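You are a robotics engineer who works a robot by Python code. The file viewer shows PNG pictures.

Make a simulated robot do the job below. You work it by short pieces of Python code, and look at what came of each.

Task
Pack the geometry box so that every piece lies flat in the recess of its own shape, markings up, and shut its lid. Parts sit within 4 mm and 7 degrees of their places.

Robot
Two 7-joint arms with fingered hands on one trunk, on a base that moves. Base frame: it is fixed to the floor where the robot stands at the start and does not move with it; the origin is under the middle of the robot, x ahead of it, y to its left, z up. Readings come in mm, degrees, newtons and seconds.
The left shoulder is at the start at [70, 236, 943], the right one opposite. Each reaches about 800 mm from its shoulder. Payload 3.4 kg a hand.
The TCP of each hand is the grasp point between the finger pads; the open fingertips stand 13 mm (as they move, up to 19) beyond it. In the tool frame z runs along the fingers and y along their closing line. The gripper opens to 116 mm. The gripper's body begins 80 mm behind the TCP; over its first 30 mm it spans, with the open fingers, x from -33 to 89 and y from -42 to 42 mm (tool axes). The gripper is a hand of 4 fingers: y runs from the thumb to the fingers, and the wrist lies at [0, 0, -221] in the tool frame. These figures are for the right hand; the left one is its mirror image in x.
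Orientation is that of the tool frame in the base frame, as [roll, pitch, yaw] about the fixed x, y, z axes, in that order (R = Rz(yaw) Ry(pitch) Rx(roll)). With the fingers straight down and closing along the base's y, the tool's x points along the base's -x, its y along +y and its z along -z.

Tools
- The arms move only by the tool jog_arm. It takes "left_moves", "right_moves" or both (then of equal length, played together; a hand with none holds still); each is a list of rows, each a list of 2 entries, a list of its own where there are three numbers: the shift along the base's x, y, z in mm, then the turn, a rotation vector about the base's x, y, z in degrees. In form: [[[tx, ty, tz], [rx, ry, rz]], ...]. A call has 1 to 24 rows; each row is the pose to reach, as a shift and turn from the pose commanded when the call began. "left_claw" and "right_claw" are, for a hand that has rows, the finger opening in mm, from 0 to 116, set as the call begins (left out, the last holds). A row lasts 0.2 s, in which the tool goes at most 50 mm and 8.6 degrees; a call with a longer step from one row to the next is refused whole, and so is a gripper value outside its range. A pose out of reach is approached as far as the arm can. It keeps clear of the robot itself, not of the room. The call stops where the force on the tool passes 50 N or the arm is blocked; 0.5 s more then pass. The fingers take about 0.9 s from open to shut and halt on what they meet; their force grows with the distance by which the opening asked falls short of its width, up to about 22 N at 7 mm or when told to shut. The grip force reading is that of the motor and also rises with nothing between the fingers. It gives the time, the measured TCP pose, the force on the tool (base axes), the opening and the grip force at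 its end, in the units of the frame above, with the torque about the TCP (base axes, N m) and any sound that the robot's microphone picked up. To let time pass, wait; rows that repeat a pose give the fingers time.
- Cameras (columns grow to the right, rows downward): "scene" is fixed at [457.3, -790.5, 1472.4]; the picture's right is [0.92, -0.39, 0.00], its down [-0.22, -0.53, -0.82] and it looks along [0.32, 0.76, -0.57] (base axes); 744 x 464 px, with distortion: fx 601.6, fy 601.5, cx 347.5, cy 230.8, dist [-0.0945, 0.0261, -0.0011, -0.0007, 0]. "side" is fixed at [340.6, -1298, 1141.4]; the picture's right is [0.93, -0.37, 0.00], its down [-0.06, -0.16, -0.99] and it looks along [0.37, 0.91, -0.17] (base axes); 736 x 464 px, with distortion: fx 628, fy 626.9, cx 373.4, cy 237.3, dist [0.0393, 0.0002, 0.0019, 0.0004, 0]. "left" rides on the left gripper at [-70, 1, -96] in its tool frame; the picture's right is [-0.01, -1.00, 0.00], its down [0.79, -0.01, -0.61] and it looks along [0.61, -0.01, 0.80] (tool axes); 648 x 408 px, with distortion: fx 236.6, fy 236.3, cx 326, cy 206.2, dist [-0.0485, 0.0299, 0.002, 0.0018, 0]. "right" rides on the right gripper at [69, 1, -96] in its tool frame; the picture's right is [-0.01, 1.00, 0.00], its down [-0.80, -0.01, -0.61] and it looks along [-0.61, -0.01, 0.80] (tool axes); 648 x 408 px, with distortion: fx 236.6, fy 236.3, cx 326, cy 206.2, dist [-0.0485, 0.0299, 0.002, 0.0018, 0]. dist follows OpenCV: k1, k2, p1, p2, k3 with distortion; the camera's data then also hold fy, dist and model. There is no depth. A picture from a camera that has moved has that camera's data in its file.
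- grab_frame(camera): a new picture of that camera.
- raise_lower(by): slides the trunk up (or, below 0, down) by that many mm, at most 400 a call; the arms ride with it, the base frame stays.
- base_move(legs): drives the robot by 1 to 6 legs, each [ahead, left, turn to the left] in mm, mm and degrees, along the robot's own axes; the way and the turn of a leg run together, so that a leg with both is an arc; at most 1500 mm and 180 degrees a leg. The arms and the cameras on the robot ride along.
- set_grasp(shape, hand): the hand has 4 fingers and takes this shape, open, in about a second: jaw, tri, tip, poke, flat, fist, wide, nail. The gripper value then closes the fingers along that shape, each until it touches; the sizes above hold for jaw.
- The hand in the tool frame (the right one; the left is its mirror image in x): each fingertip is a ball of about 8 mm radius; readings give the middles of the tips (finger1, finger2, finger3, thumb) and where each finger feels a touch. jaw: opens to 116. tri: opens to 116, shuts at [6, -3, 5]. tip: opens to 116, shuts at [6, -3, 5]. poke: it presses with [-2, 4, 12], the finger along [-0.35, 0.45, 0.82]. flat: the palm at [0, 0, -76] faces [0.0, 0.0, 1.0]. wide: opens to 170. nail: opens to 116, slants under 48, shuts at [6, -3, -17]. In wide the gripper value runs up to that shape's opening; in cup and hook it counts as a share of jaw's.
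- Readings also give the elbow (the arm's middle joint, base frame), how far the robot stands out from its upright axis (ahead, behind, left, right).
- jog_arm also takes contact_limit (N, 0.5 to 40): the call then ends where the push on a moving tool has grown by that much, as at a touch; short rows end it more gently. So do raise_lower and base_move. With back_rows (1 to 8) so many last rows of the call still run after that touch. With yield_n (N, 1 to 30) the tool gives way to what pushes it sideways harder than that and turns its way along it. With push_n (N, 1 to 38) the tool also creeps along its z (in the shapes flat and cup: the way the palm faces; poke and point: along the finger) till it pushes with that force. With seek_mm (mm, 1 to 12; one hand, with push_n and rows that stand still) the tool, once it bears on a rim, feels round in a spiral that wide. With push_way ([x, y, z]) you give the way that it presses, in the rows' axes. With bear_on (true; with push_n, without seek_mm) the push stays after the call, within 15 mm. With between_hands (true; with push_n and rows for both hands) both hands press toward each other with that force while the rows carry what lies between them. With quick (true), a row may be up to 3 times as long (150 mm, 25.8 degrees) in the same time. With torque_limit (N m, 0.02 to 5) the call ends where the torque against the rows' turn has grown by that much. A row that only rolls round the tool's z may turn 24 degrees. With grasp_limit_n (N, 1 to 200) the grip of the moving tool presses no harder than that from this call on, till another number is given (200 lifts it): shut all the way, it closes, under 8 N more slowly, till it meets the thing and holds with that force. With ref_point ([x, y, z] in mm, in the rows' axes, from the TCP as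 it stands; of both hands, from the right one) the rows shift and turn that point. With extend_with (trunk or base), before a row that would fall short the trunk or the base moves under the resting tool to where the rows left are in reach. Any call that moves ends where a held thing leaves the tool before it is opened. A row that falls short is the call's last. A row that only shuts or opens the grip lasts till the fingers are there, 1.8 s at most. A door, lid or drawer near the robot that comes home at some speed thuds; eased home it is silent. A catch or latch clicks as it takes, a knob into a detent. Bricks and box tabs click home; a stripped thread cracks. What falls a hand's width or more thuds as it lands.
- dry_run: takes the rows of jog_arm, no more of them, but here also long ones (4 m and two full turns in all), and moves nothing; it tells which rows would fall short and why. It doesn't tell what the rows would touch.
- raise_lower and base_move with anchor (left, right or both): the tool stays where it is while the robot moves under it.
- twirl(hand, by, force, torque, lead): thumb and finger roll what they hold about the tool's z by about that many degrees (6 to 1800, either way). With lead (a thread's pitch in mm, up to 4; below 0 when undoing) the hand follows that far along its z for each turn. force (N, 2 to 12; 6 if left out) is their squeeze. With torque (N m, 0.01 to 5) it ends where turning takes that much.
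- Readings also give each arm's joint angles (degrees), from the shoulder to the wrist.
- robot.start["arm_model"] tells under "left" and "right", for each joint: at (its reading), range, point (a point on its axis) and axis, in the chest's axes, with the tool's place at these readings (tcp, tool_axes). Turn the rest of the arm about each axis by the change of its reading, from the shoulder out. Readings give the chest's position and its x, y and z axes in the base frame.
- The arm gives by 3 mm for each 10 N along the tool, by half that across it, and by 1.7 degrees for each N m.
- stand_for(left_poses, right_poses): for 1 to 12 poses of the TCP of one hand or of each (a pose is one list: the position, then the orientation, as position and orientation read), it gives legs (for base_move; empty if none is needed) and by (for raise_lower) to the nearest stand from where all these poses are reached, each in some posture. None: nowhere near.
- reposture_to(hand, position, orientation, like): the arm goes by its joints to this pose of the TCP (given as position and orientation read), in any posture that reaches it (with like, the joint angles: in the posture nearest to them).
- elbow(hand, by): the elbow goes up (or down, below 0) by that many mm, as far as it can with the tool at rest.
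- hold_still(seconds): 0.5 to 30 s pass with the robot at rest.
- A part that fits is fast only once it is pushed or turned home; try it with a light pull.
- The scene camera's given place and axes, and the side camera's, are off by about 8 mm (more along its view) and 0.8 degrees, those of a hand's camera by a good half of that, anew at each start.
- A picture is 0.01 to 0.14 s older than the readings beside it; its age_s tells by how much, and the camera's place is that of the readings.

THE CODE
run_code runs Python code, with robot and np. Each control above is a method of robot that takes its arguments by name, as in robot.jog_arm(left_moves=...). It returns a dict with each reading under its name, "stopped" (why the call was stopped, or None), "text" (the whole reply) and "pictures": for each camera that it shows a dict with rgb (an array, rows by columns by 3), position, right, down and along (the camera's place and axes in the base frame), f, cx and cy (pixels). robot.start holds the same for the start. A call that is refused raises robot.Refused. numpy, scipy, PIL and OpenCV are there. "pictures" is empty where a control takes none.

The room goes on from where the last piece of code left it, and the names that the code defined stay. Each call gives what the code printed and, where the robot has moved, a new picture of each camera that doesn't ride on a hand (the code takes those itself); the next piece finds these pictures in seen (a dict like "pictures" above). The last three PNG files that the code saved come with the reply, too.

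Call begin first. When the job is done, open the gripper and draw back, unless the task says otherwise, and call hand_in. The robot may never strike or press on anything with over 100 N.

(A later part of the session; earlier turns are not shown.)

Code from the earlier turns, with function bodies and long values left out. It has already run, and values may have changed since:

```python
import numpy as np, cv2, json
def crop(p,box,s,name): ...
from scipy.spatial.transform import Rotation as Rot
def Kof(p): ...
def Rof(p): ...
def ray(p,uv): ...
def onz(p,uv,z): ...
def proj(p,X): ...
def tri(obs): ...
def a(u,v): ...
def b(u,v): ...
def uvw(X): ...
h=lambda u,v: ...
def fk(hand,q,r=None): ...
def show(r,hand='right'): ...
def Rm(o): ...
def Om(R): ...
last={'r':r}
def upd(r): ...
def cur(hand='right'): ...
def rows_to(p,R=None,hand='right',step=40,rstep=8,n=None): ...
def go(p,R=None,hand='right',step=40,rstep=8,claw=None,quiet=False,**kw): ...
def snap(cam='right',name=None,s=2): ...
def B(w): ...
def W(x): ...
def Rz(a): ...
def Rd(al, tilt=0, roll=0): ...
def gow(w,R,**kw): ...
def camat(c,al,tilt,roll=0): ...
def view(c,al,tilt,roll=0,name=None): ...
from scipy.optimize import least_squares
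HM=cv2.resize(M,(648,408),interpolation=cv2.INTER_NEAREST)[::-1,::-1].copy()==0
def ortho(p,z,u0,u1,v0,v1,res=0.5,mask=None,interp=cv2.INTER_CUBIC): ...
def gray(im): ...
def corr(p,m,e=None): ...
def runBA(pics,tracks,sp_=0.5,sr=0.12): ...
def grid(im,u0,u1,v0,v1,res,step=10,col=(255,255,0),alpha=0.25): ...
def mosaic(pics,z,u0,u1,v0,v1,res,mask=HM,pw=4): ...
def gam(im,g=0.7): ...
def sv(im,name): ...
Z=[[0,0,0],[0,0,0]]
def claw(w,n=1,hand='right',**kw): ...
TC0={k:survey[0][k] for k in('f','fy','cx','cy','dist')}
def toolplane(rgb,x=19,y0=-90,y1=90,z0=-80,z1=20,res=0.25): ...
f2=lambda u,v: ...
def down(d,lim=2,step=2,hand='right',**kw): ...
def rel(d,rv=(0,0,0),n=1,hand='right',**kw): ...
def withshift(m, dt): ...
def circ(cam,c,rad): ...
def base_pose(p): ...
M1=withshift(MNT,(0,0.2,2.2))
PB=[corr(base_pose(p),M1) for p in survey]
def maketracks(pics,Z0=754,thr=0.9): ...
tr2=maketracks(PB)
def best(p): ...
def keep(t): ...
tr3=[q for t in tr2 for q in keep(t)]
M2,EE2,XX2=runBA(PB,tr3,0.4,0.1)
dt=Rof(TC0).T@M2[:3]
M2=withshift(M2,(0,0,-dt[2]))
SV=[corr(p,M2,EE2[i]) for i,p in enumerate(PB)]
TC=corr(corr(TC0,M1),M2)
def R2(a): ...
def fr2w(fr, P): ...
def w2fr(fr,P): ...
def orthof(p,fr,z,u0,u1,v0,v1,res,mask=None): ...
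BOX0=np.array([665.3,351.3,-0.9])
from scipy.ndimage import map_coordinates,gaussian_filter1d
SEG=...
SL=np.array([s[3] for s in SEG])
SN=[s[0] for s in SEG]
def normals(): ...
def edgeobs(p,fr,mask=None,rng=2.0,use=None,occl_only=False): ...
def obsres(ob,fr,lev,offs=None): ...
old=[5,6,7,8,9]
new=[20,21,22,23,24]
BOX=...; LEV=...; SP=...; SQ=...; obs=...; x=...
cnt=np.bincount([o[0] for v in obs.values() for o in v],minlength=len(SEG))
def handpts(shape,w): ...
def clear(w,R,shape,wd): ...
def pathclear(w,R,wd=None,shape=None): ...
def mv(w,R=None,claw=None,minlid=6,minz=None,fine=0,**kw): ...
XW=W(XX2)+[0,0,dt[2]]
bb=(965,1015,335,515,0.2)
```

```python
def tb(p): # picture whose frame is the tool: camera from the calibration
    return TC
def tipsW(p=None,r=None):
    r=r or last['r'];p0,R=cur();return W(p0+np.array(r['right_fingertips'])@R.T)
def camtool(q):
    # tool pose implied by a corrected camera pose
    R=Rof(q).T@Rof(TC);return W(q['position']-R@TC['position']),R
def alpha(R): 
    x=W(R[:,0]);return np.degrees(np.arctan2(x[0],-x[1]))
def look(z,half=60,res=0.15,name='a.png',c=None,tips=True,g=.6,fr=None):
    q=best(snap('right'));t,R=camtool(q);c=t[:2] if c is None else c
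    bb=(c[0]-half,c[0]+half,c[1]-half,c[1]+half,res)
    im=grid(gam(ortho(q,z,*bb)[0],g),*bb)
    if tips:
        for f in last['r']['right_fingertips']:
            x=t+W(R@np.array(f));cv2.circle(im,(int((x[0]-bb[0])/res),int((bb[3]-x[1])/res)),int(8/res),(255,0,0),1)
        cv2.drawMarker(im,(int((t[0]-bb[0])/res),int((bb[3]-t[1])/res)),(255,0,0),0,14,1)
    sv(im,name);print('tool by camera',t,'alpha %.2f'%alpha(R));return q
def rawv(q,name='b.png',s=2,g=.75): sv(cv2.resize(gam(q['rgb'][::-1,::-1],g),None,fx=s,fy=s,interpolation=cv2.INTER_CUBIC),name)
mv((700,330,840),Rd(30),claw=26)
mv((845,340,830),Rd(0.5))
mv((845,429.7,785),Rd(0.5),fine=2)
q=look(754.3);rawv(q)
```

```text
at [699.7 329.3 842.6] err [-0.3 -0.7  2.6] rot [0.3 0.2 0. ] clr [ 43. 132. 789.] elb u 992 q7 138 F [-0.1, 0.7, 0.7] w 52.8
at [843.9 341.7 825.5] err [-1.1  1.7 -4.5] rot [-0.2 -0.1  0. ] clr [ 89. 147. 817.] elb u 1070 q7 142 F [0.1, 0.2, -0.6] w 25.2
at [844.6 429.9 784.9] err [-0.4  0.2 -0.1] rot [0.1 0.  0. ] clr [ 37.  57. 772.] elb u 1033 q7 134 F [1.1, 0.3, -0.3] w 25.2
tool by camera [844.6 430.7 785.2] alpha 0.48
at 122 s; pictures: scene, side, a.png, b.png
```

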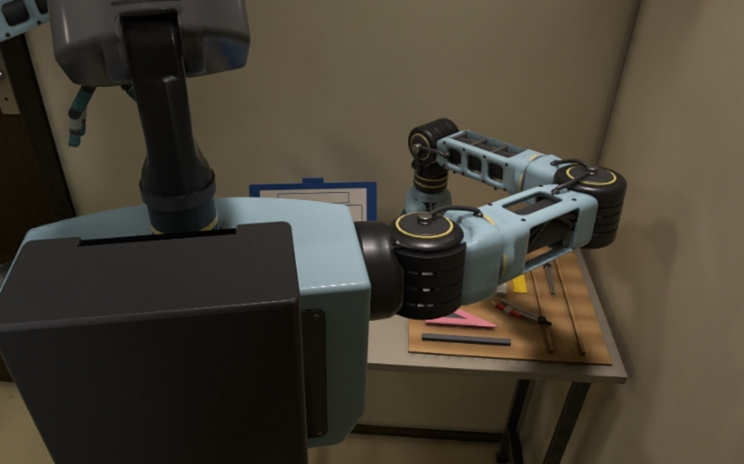

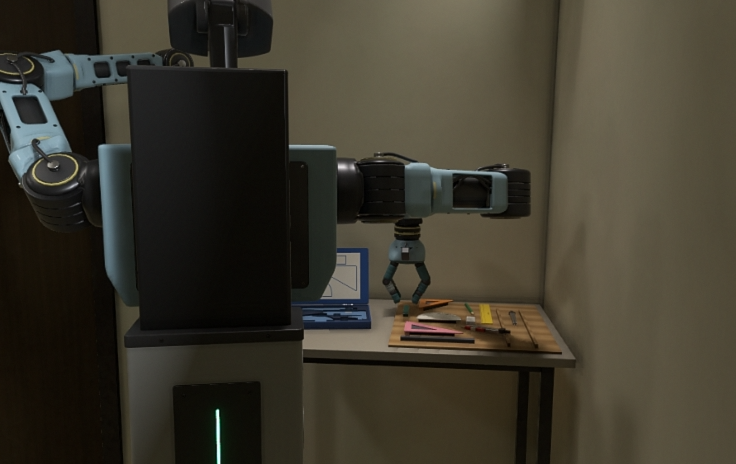

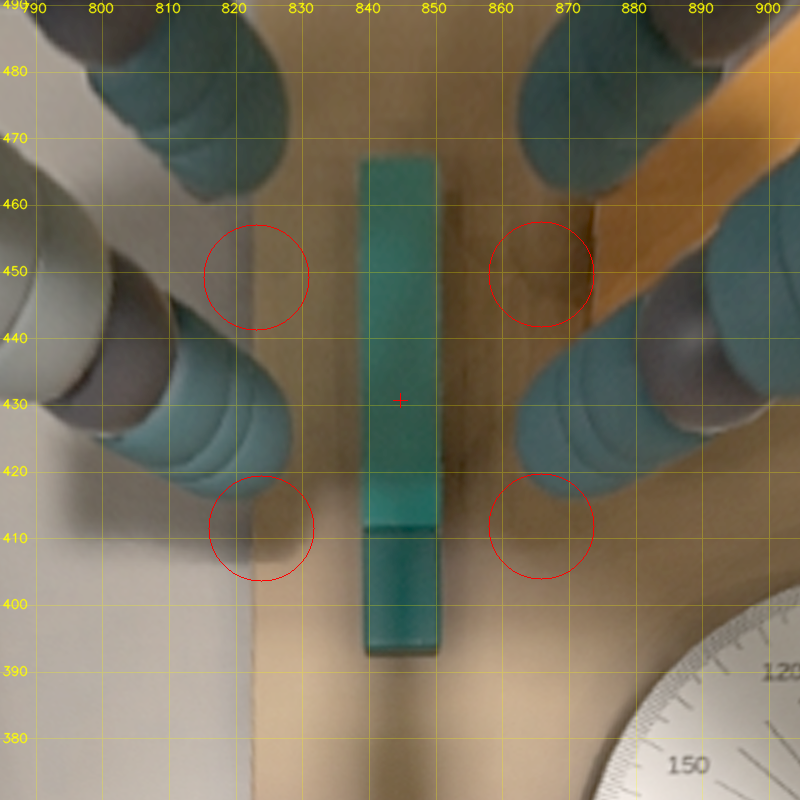

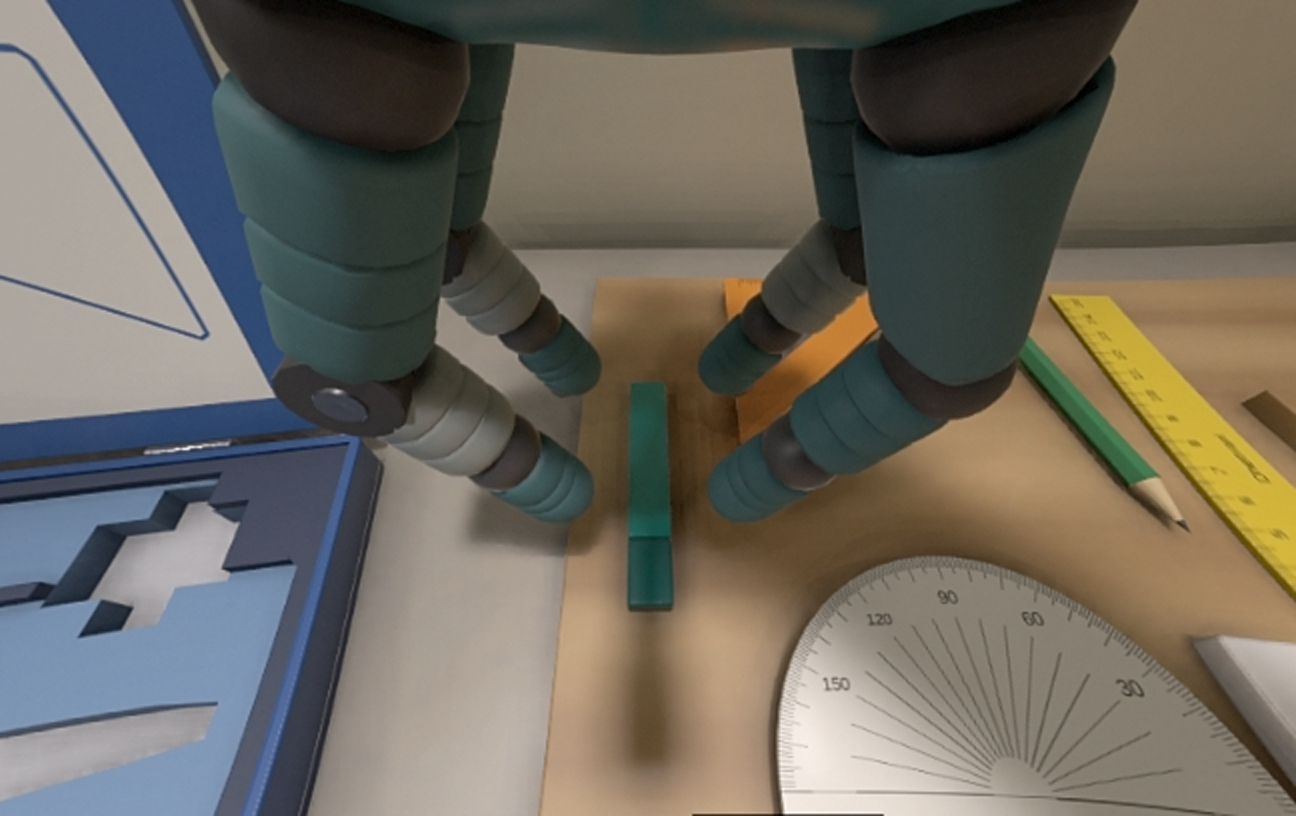

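```python
claw(18,2)
mv((844.7,429.7,768),Rd(0.4),fine=1,step=6)
def touchdown(d=9,back=1.0,lim=1.5):
    r=down(d,lim,1)
    r=upd(robot.hold_still(seconds=0.6));f=r['right_mean force'][2];print('   F',r['right_mean force'],r.get('right_touch'),W(cur()[0]))
    return r
r=touchdown(7.5)
```

```text
at [844.7 428.7 767.5] err [-0.  -1.  -0.5] rot [-0.2 -0.1  0.1] clr [ 36.  57. 755.] elb u 1030 q7 133 F [0.5, -0.5, -1.3] w 17.3
down: stopped in row 8 (right hand): the force on the tool changed by as much as was asked; the commanded pose now lies on the row's line, as far along as the tool got [844.6 429.1 760.1] F [-1.2, -0.9, 0.6] T [0.0, -0.04, 0.0] w 17.4
   F [-0.07, -0.07, 0.18] None [844.6 429.1 760.1]
at 128 s; pictures: scene, side
```

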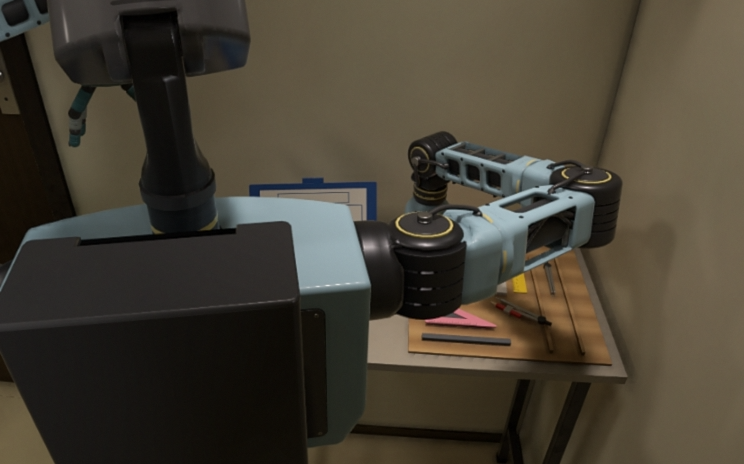

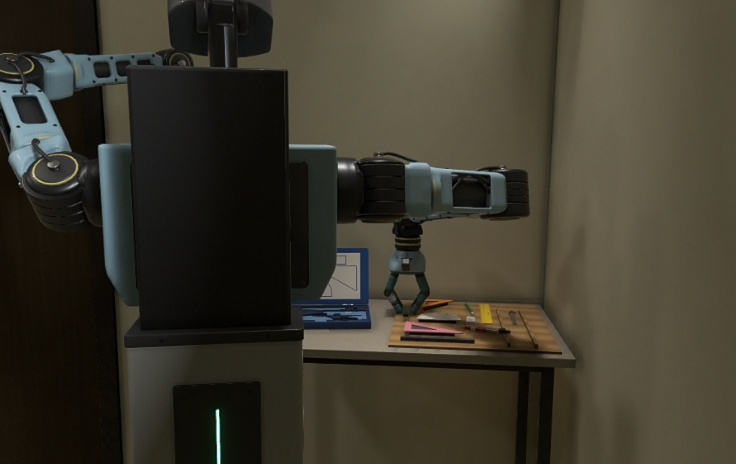

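```python
rel((0,0,0.5))
def grip(n=6,w=0,rows=3,**kw):
    r=claw(w,rows,grasp_limit_n=n,**kw);print('grip',r['stopped'],'w',r['right_gripper_width'],'g',r['right_gripper_force'],'F',r['right_ft_force'],W(cur()[0]),'\n tips',r['right_fingertips'],'\n touch',r.get('right_touch'));return r
grip(6)
def toolview(rgb,zt,x0=-60,x1=60,y0=-30,y1=30,res=0.12,g=.6):
    # plane z=zt of the tool, seen from above with tool +x to the right (tool y then points down)
    X,Y=np.meshgrid(np.arange(x0,x1,res),np.arange(y0,y1,res));px=proj(TC,np.c_[X.ravel(),Y.ravel(),np.full(X.size,zt)])
    im=cv2.remap(rgb,px[:,0].reshape(X.shape).astype(np.float32),px[:,1].reshape(X.shape).astype(np.float32),cv2.INTER_CUBIC)
    return grid(gam(im,g),x0,x1,-y1,-y0,res)
g0=best(snap('right'));tg,Rg=camtool(g0);print(tg,alpha(Rg))
rel((0,0,24),n=4)
g1=best(snap('right'))
zt=tg[2]-754.3
sv(np.vstack([toolview(g0['rgb'],zt),toolview(g1['rgb'],zt)]),'a.png');rawv(g1)
```

```text
rel: None [844.5 429.2 760.1] F [0.3, 0.8, 0.4] w 17.4 g 0.0 
grip None w 5.6 g 6.6 F [0.4, 0.2, 6.7] [845.4 429.  763.1] 
 tips [[19.3, 6.5, 2.0], [-19.3, 6.8, 2.5], [-19.6, -5.7, 2.8], [19.0, -7.0, 2.7]] 
 touch [None, None, None, [19.1, -3.3, 8.5]]
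[844.9 429.4 762.8] 0.5023833603480258
rel: stopped in row 4 (right hand): the held thing left the tool; the commanded pose is now the measured one [846.2 430.9 770.1] F [0.2, 0.4, 0.2] w 0.0 g 6.0
at 131 s; pictures: scene, side, a.png, b.png
```

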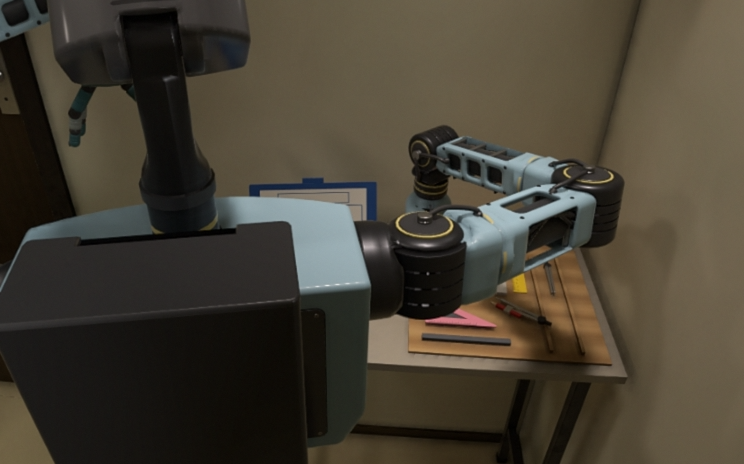

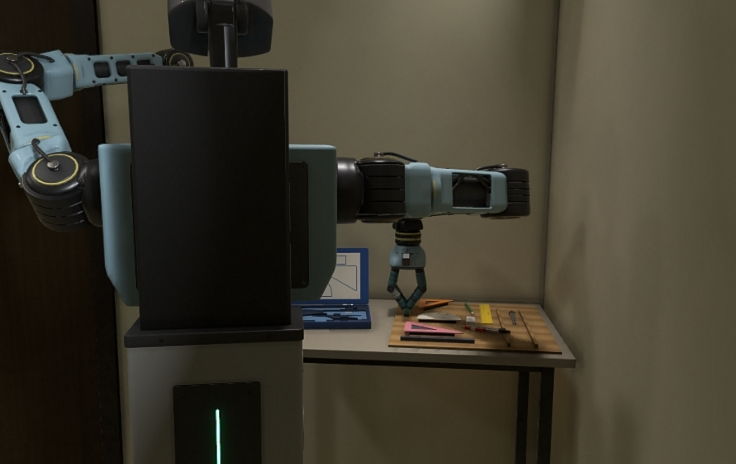

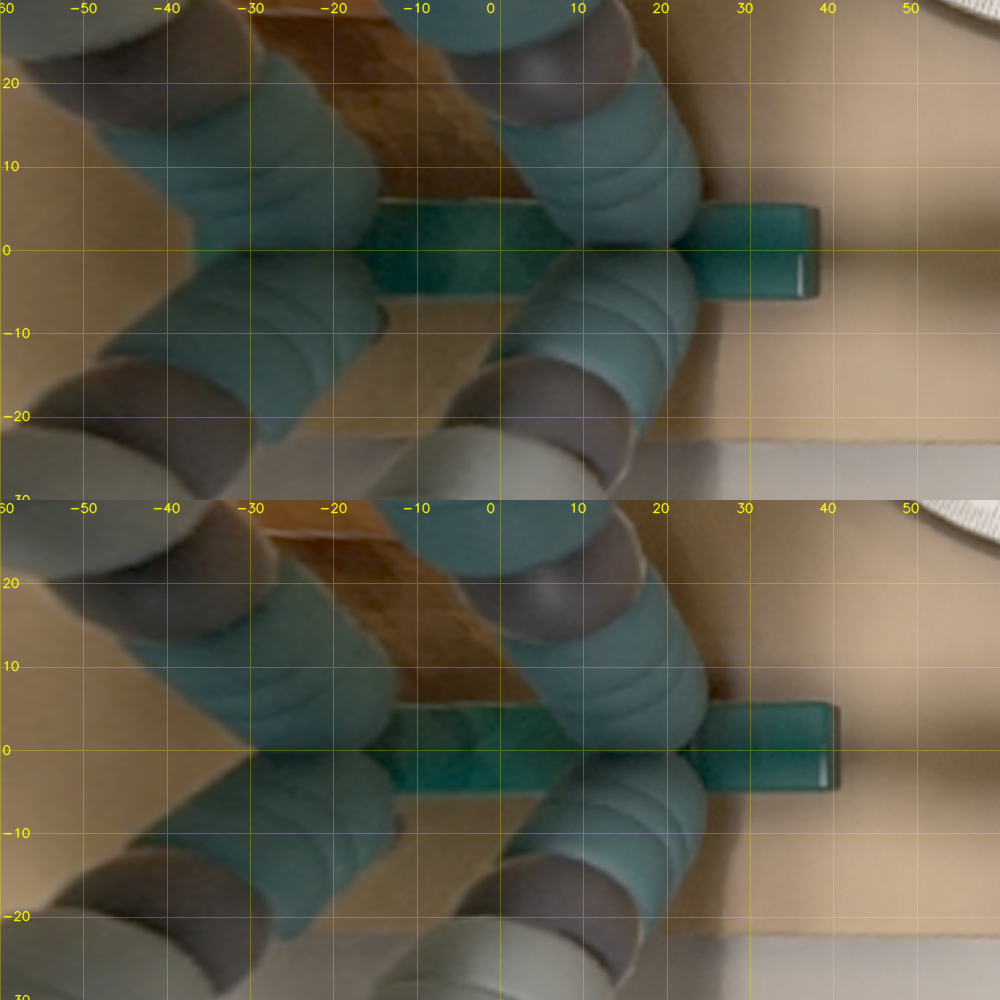

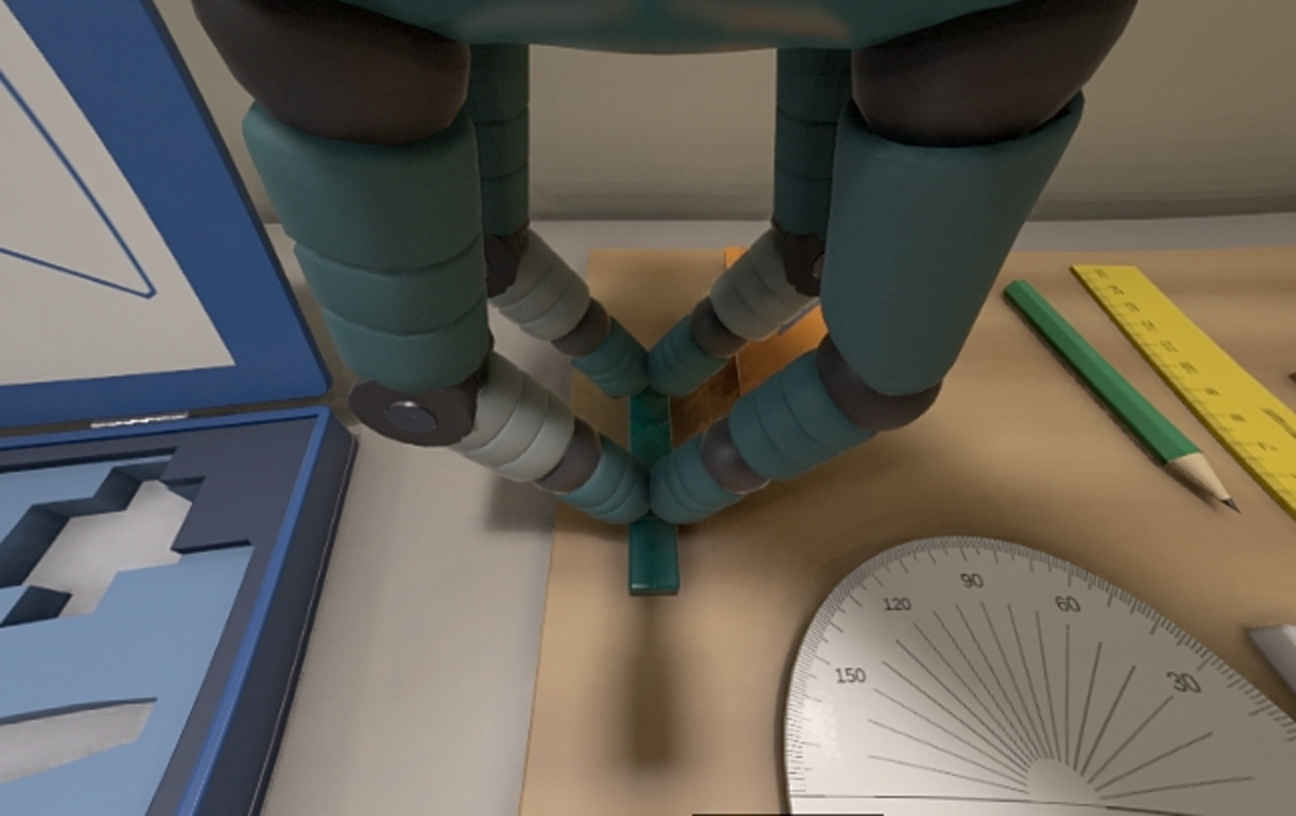

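```python
M2=withshift(M2,(0,0,1.1));SV=[corr(p,M2,EE2[i]) for i,p in enumerate(PB)];TC=corr(corr(TC0,M1),M2);LEV=LEV-1.1;print(TC['position'],LEV)
ZB=747.1
claw(18,2)
mv((845,429.7,765),Rd(0.4),fine=1,step=6)
r=touchdown(7,lim=2)
for w in(13,9.5):
    r=grip(3,w,3)
g0=best(snap('right'));tg,Rg=camtool(g0);print(tg,alpha(Rg))
r=grip(3,6,3)
g1=best(snap('right'))
zt=tg[2]-753.2
sv(np.vstack([toolview(g0['rgb'],zt),toolview(g1['rgb'],zt)]),'a.png')
```

```text
[ 68.4   2.1 -92.9] [754.1 757.5]
at [845.2 430.4 764. ] err [ 0.2  0.7 -1. ] rot [-0.   0.2  0.1] clr [ 36.  55. 752.] elb u 1031 q7 134 F [-0.4, -0.3, 0.2] w 18.5
down: stopped in row 7 (right hand): the force on the tool changed by as much as was asked; the commanded pose now lies on the row's line, as far along as the tool got [844.7 431.  760.6] F [-0.5, 0.6, -0.2] T [0.02, -0.03, 0.02] w 18.7
   F [0.21, 0.19, -0.2] None [844.7 431.  760.6]
grip None w 12.6 g 1.7 F [-0.2, 0.5, 0.4] [844.7 431.  761. ] 
 tips [[18.3, 10.7, 4.2], [-19.5, 12.0, 3.8], [-18.2, -11.7, 4.2], [19.1, -12.9, 5.0]] 
 touch [[18.3, 4.6, 6.7], [-19.4, 5.8, 7.3], [-18.6, -5.8, 7.2], [19.3, -7.3, 7.2]]
grip None w 12.4 g 3.1 F [0.3, 0.0, 1.5] [844.6 431.  761. ] 
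 tips [[18.6, 11.0, 3.1], [-19.5, 12.0, 3.8], [-19.5, -10.9, 4.6], [19.1, -12.9, 5.0]] 
 touch [[18.1, 5.3, 6.8], [-18.8, 6.3, 7.2], [-18.2, -5.9, 7.3], [18.6, -7.5, 7.2]]
[844.1 430.8 760.6] 0.5167273581288302
grip None w 12.2 g 2.6 F [0.3, 0.0, 1.2] [844.7 431.  761. ] 
 tips [[18.6, 11.0, 3.1], [-19.5, 12.0, 3.8], [-19.5, -10.9, 4.6], [19.1, -12.9, 5.0]] 
 touch [[17.3, 5.7, 7.0], [-19.6, 5.9, 6.7], [-17.8, -5.6, 6.2], [18.9, -6.4, 6.8]]
at 140 s; pictures: scene, side, a.png
```

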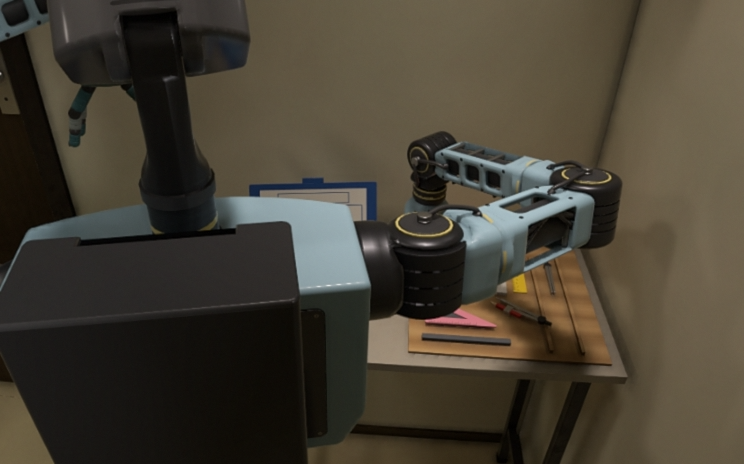

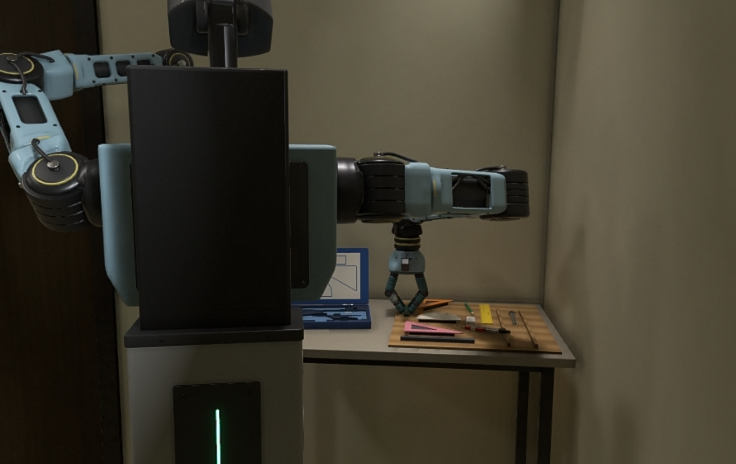

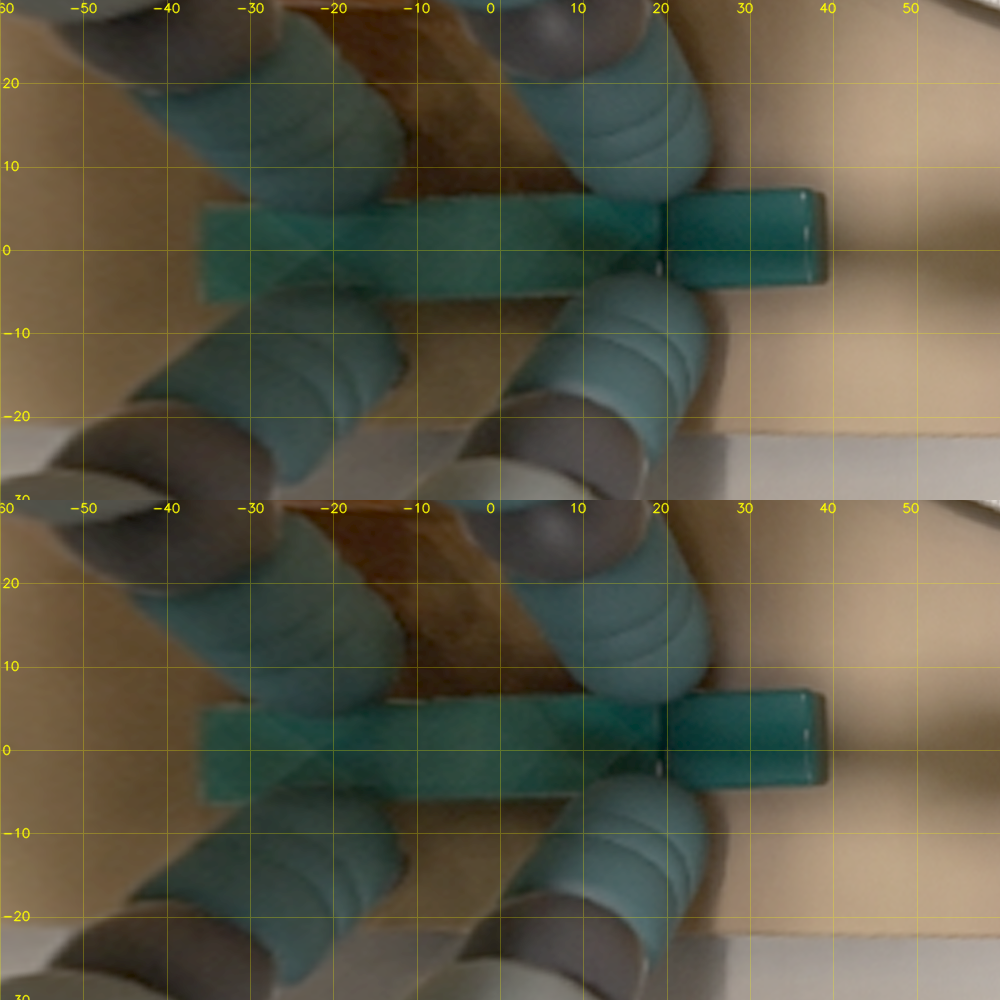

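```python
r=rel((0,0,6),n=4)
r=rel((0,0,20),n=4)
g2=best(snap('right'))
r=upd(robot.hold_still(seconds=3));print(r['right_gripper_width'],r.get('right_touch'))
g3=best(snap('right'))
sv(np.vstack([toolview(g2['rgb'],zt),toolview(g3['rgb'],zt)]),'a.png');rawv(g3)
```

```text
rel: stopped in row 4 (right hand): the held thing left the tool; the commanded pose is now the measured one [844.1 429.6 766.4] F [-0.2, -0.1, 0.4] w 6.5 g 2.9 
rel: None [845.  431.4 784.8] F [-0.9, -0.2, 0.0] w 5.9 g 0.1 
5.9 None
at 145 s; pictures: scene, side, a.png, b.png
```

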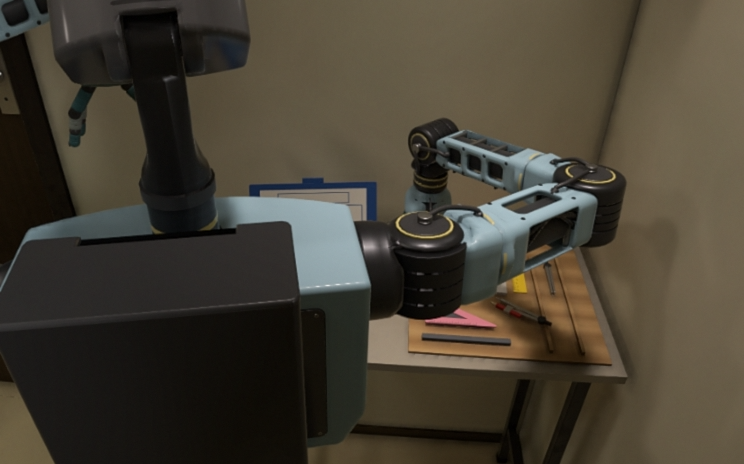

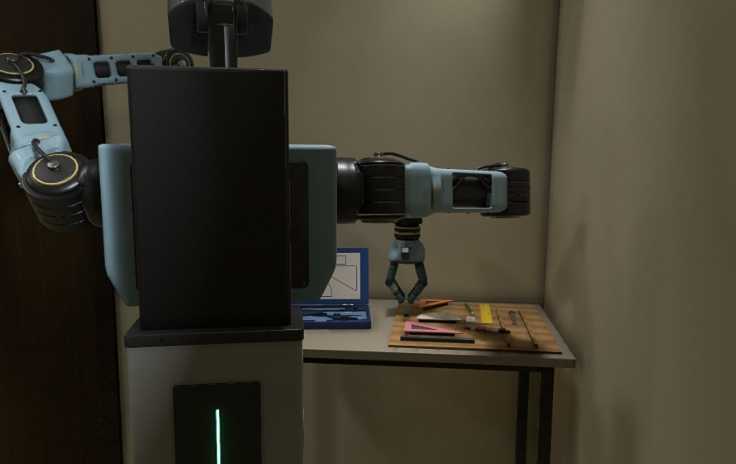

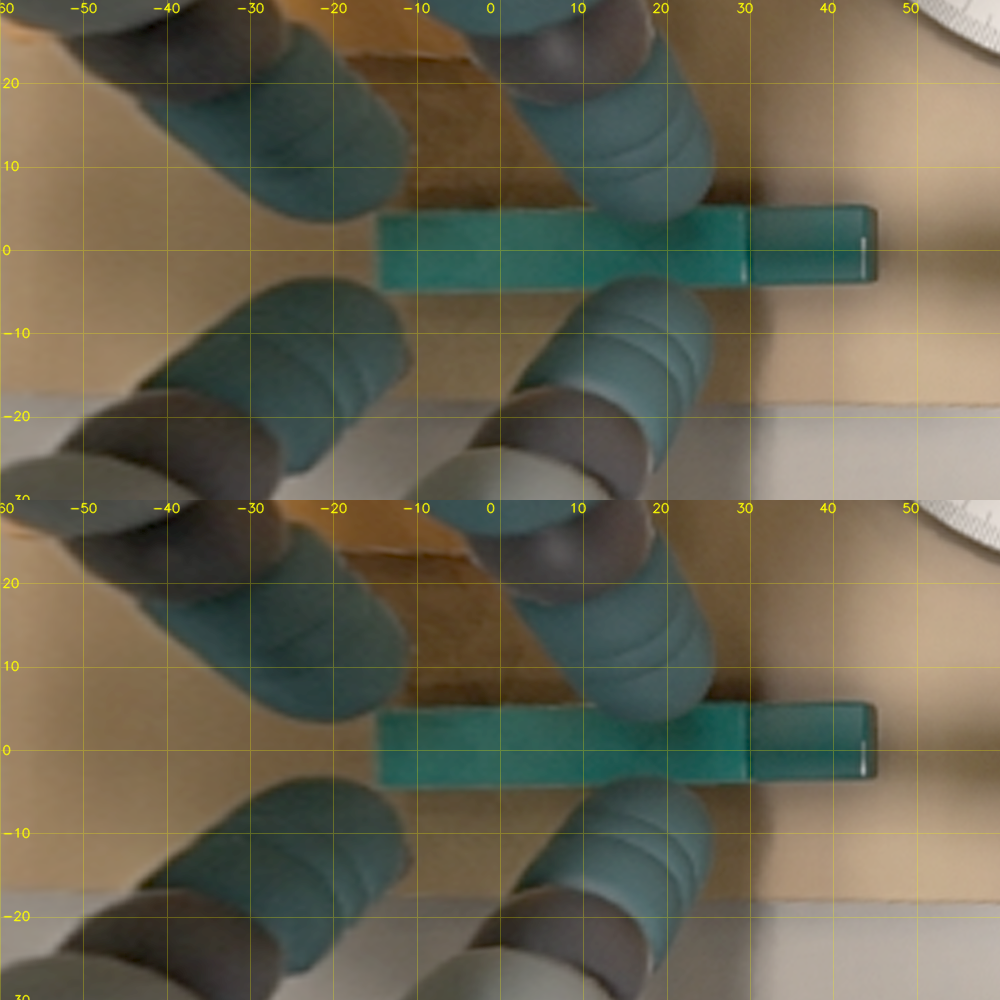

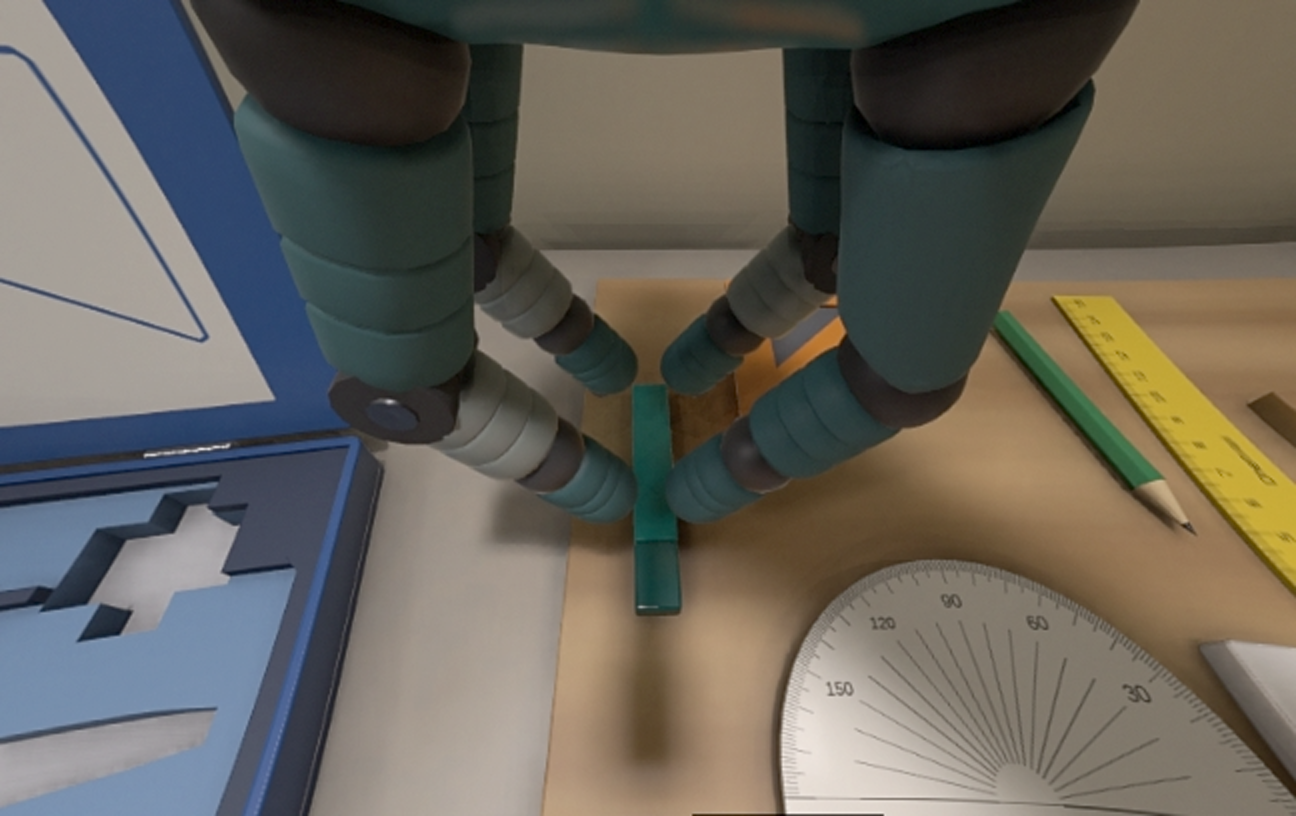

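```python
mv((860,430,820),Rd(0.5))
upd(robot.set_grasp(shape='nail',hand='right'));print(last['r']['right_gripper_width'])
claw(18,3,grasp_limit_n=5)
mv((990.5,461,815),Rd(8))
mv((990.5,461,765),Rd(8),fine=2)
q=look(750.7);rawv(q)
```

```text
at [861.8 427.4 819.2] err [ 1.8 -2.6 -0.8] rot [-0.   0.2  0. ] clr [ 42.  56. 772.] elb u 1043 q7 131 F [-0.2, -0.3, -0.2] w 5.9
114.7
at [991.  463.4 815.3] err [0.5 2.4 0.3] rot [ 0.  -0.2  0. ] clr [ 52.  26. 824.] elb u 1049 q7 99 F [0.4, -0.4, -0.1] w 17.9
at [988.3 461.1 765.6] err [-2.2  0.1  0.6] rot [-0.   0.2 -0.1] clr [163.  24. 774.] elb u 1053 q7 100 F [0.5, 1.1, 0.7] w 17.9
tool by camera [988.  460.4 765.1] alpha 7.85
at 153 s; pictures: scene, side, a.png, b.png
```

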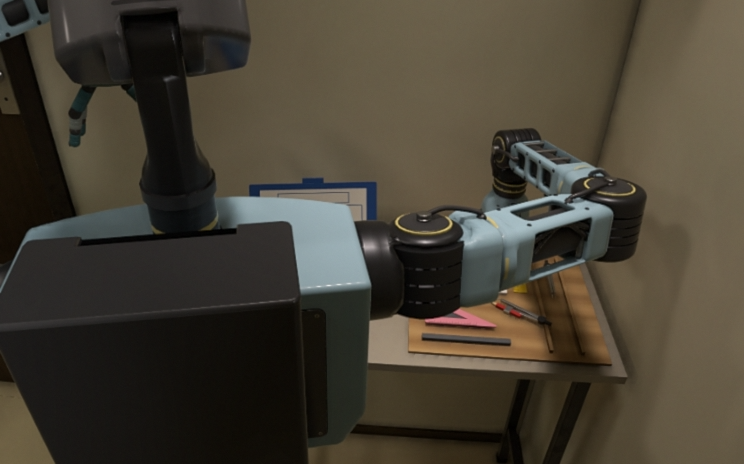

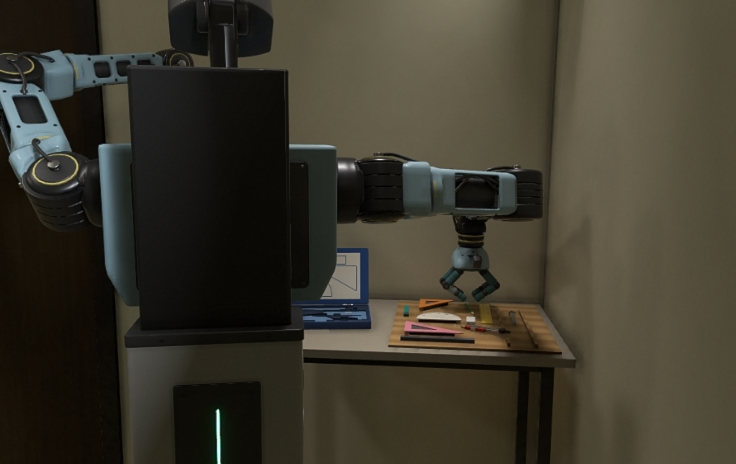

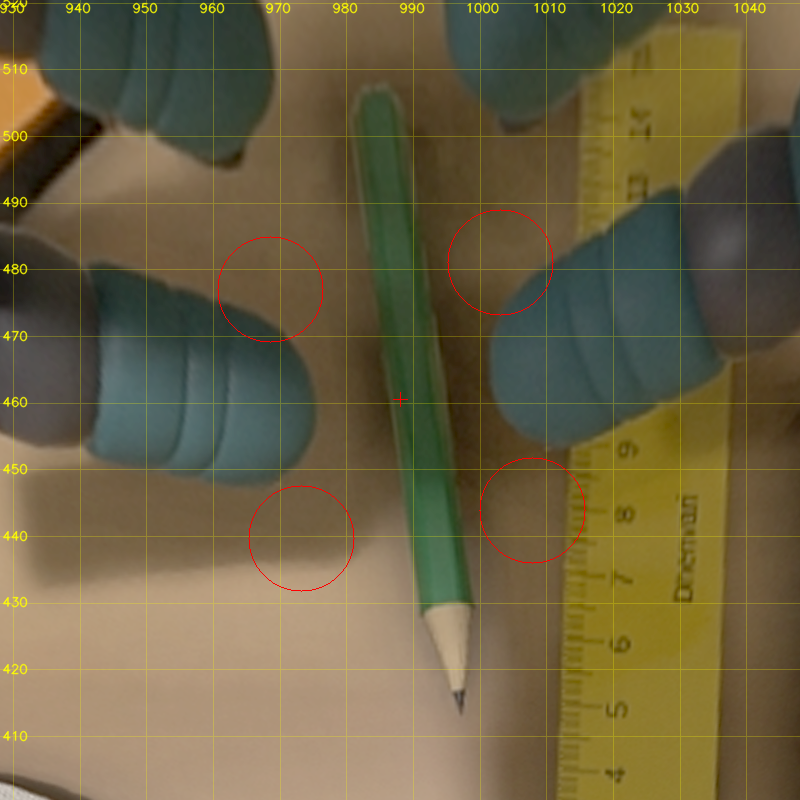

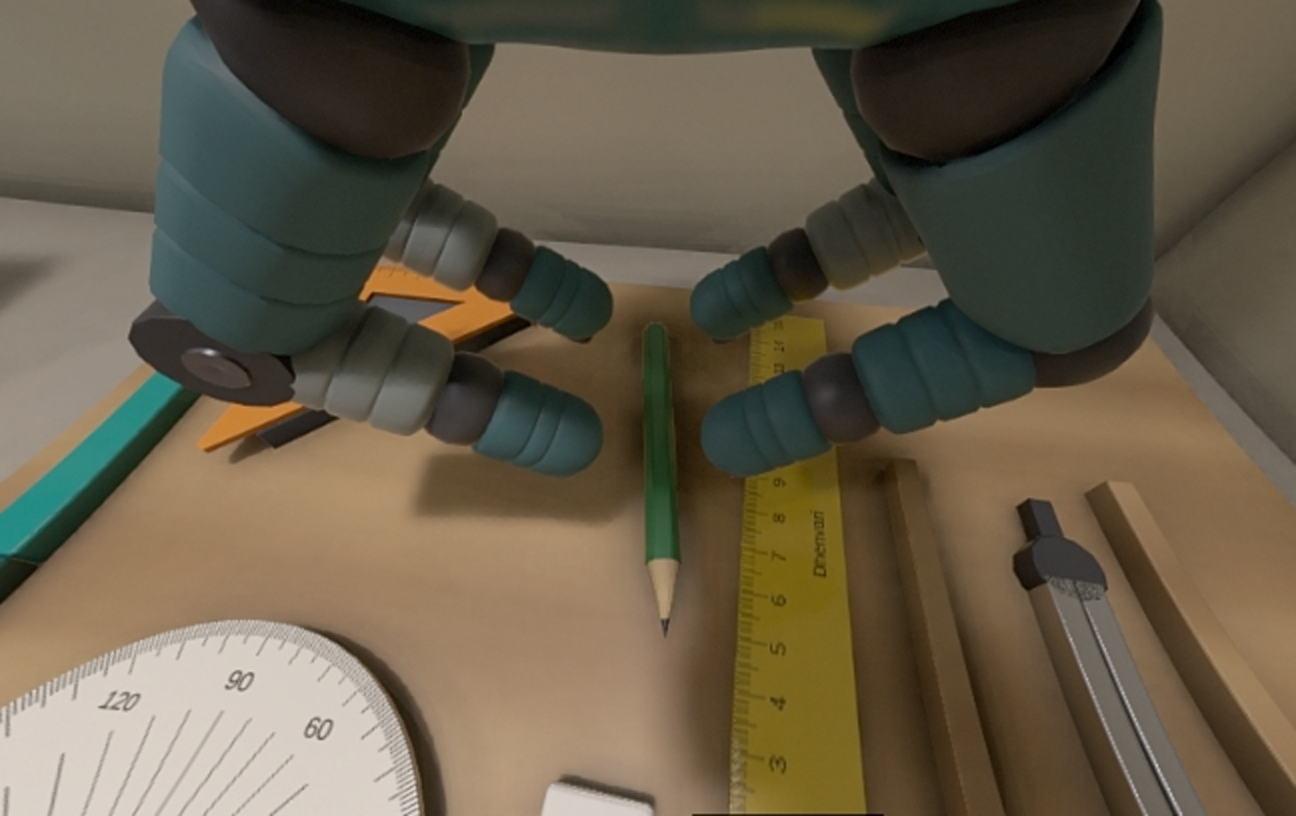

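```python
def est():
    # best estimate of the tool pose from a fresh picture's pose data and the readings
    q=best(snap('right'));t,R=camtool(q);return t,R,q
def nudge(d,rv=(0,0,0),hold=2,step=5,**kw):
    d=B(d);rv=B(rv);n=int(max(1,np.ceil(np.linalg.norm(d)/step),np.ceil(np.linalg.norm(rv)/3)))
    rows=[[list(map(float,d*(i+1)/n)),list(map(float,rv*(i+1)/n))] for i in range(n)];rows+=[rows[-1]]*hold
    return upd(robot.jog_arm(right_moves=rows,**kw))
def settle(w,R,tol=0.6,n=4,gain=0.8,verbose=True):
    w=np.array(w,float)
    for k in range(n+1):
        t,Rc,q=est();e=w-t;er=W(Rot.from_matrix(R@Rc.T).as_rotvec(degrees=True))
        if verbose: print('  settle',t,'e',e,'er',er)
        if (np.abs(e).max()<tol and np.abs(er).max()<0.3) or k==n: break
        r=nudge(e*gain,er*gain)
        if r['stopped']: print(r['stopped']);break
    return t,Rc,q
mv((990,461,750),Rd(8),step=8)
upd(robot.hold_still(seconds=.5))
t,R,q=settle((990.4,461,746),Rd(8))
r=down(10,3,1)
r=upd(robot.hold_still(seconds=.6));print(r['right_mean force'],r.get('right_touch'),r['right_fingertips'],W(cur()[0]))
q=look(750.7)
```

```text
at [990.9 460.4 750.6] err [ 0.9 -0.6  0.6] rot [ 0.2 -0.1  0.3] clr [161.  26. 759.] elb u 1049 q7 99 F [-0.7, -0.2, -0.3] w 17.9
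  settle [990.9 460.5 750.2] e [-0.5  0.5 -4.2] er [-0.2  0.1 -0.3]
  settle [988.8 460.3 747.1] e [ 1.6  0.7 -1.1] er [-0.1  0.  -0.3]
  settle [990.4 461.7 745.3] e [ 0.  -0.7  0.7] er [-0.1 -0.1  0.2]
  settle [991.1 460.7 745.2] e [-0.7  0.3  0.8] er [-0.1 -0.1  0.2]
  settle [992.  460.2 746.3] e [-1.6  0.8 -0.3] er [-0.1  0.4 -0.4]
down: None [990.9 460.3 738.6] F [-0.6, -0.4, -0.6] T [0.0, -0.01, 0.0] w 17.9
[-0.07, 0.22, 0.2] None [[18.6, 17.6, -16.9], [-19.0, 17.0, -18.5], [-18.4, -17.7, -18.2], [19.1, -17.3, -16.5]] [991.1 460.1 738.4]
tool by camera [991.1 460.5 738.2] alpha 8.32
at 160 s; pictures: scene, side, a.png
```

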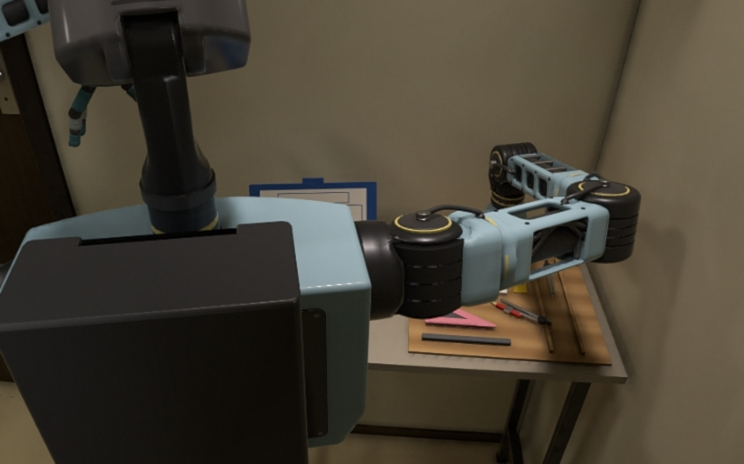

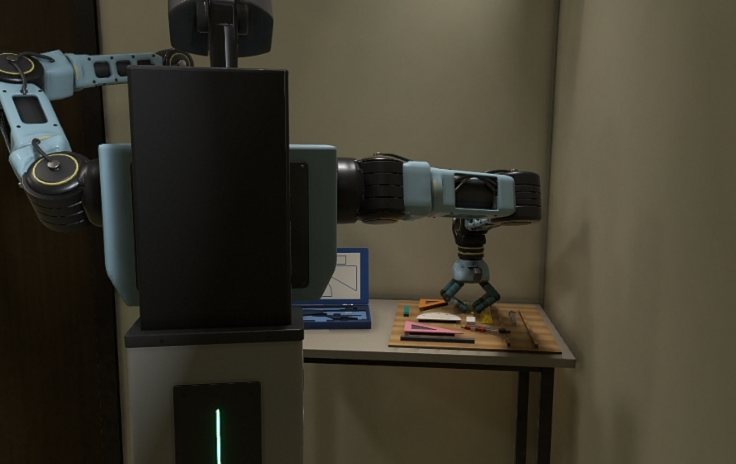

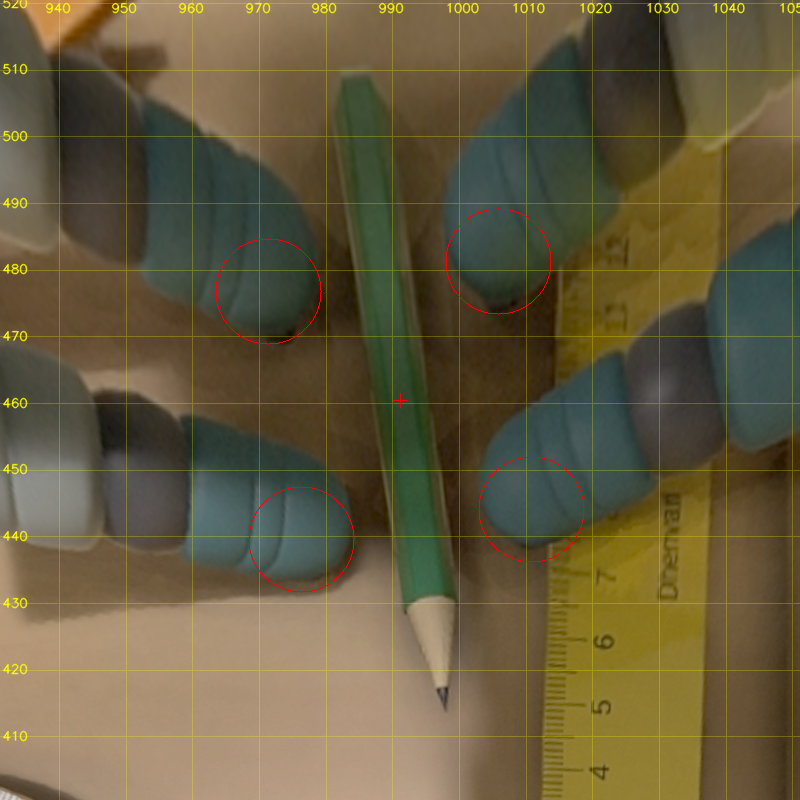

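```python
def press(n=3,rows=6):
    r=upd(robot.jog_arm(right_moves=[Z]*rows,push_n=n));print('press',r['stopped'],W(cur()[0]),r['right_ft_force'],r.get('right_mean force'),'\n touch',r.get('right_touch'),'\n tips',r['right_fingertips']);return r
press()
r=grip(5,0,4,push_n=3)
g0=best(snap('right'));tg,Rg=camtool(g0);print(tg,alpha(Rg))
r=rel((0,0,24),n=3)
r=upd(robot.hold_still(seconds=1));print(r['right_gripper_width'],r.get('right_touch'),r['right_fingertips'])
g1=best(snap('right'))
zt=tg[2]-750.7
sv(np.vstack([toolview(g0['rgb'],zt),toolview(g1['rgb'],zt)]),'a.png');rawv(g1)
```

```text
press None [989.8 458.5 738.2] [-0.6, -0.2, 2.7] [0.43, -0.4, 2.43] 
 touch [[19.4, 15.2, -8.7], [-18.6, 14.6, -8.7], [-18.9, -15.0, -8.7], [18.8, -14.9, -7.6]] 
 tips [[19.0, 17.0, -17.5], [-19.0, 17.0, -18.5], [-18.4, -17.7, -18.2], [19.1, -17.3, -16.5]]
grip None w 0.0 g 4.9 F [0.1, 0.2, 0.6] [990.5 459.6 735.9] 
 tips [[19.2, 6.1, -18.9], [-19.1, 6.2, -19.4], [-19.7, -7.1, -19.2], [18.8, -6.4, -19.4]] 
 touch [[19.5, 1.6, -12.2], [-18.4, 1.6, -13.5], [-17.7, -2.0, -13.7], [19.2, -3.9, -15.5]]
[990.5 459.8 735.7] 8.336438951569152
rel: None [989.9 458.7 760.4] F [-0.4, 0.0, -0.2] w 0.0 g 4.8 [[19.1, 2.5, -13.6], [-19.6, 2.7, -14.2], [-18.4, -3.3, -13.3], [18.9, -2.0, -13.6]]
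0.0 [[19.2, 2.0, -14.0], [-18.9, 1.2, -14.3], [-19.5, -2.5, -12.4], [18.7, -2.0, -12.9]] [[19.2, 6.1, -18.9], [-19.1, 6.2, -19.4], [-19.1, -5.8, -19.8], [19.3, -6.8, -18.3]]
at 166 s; pictures: scene, side, a.png, b.png
```

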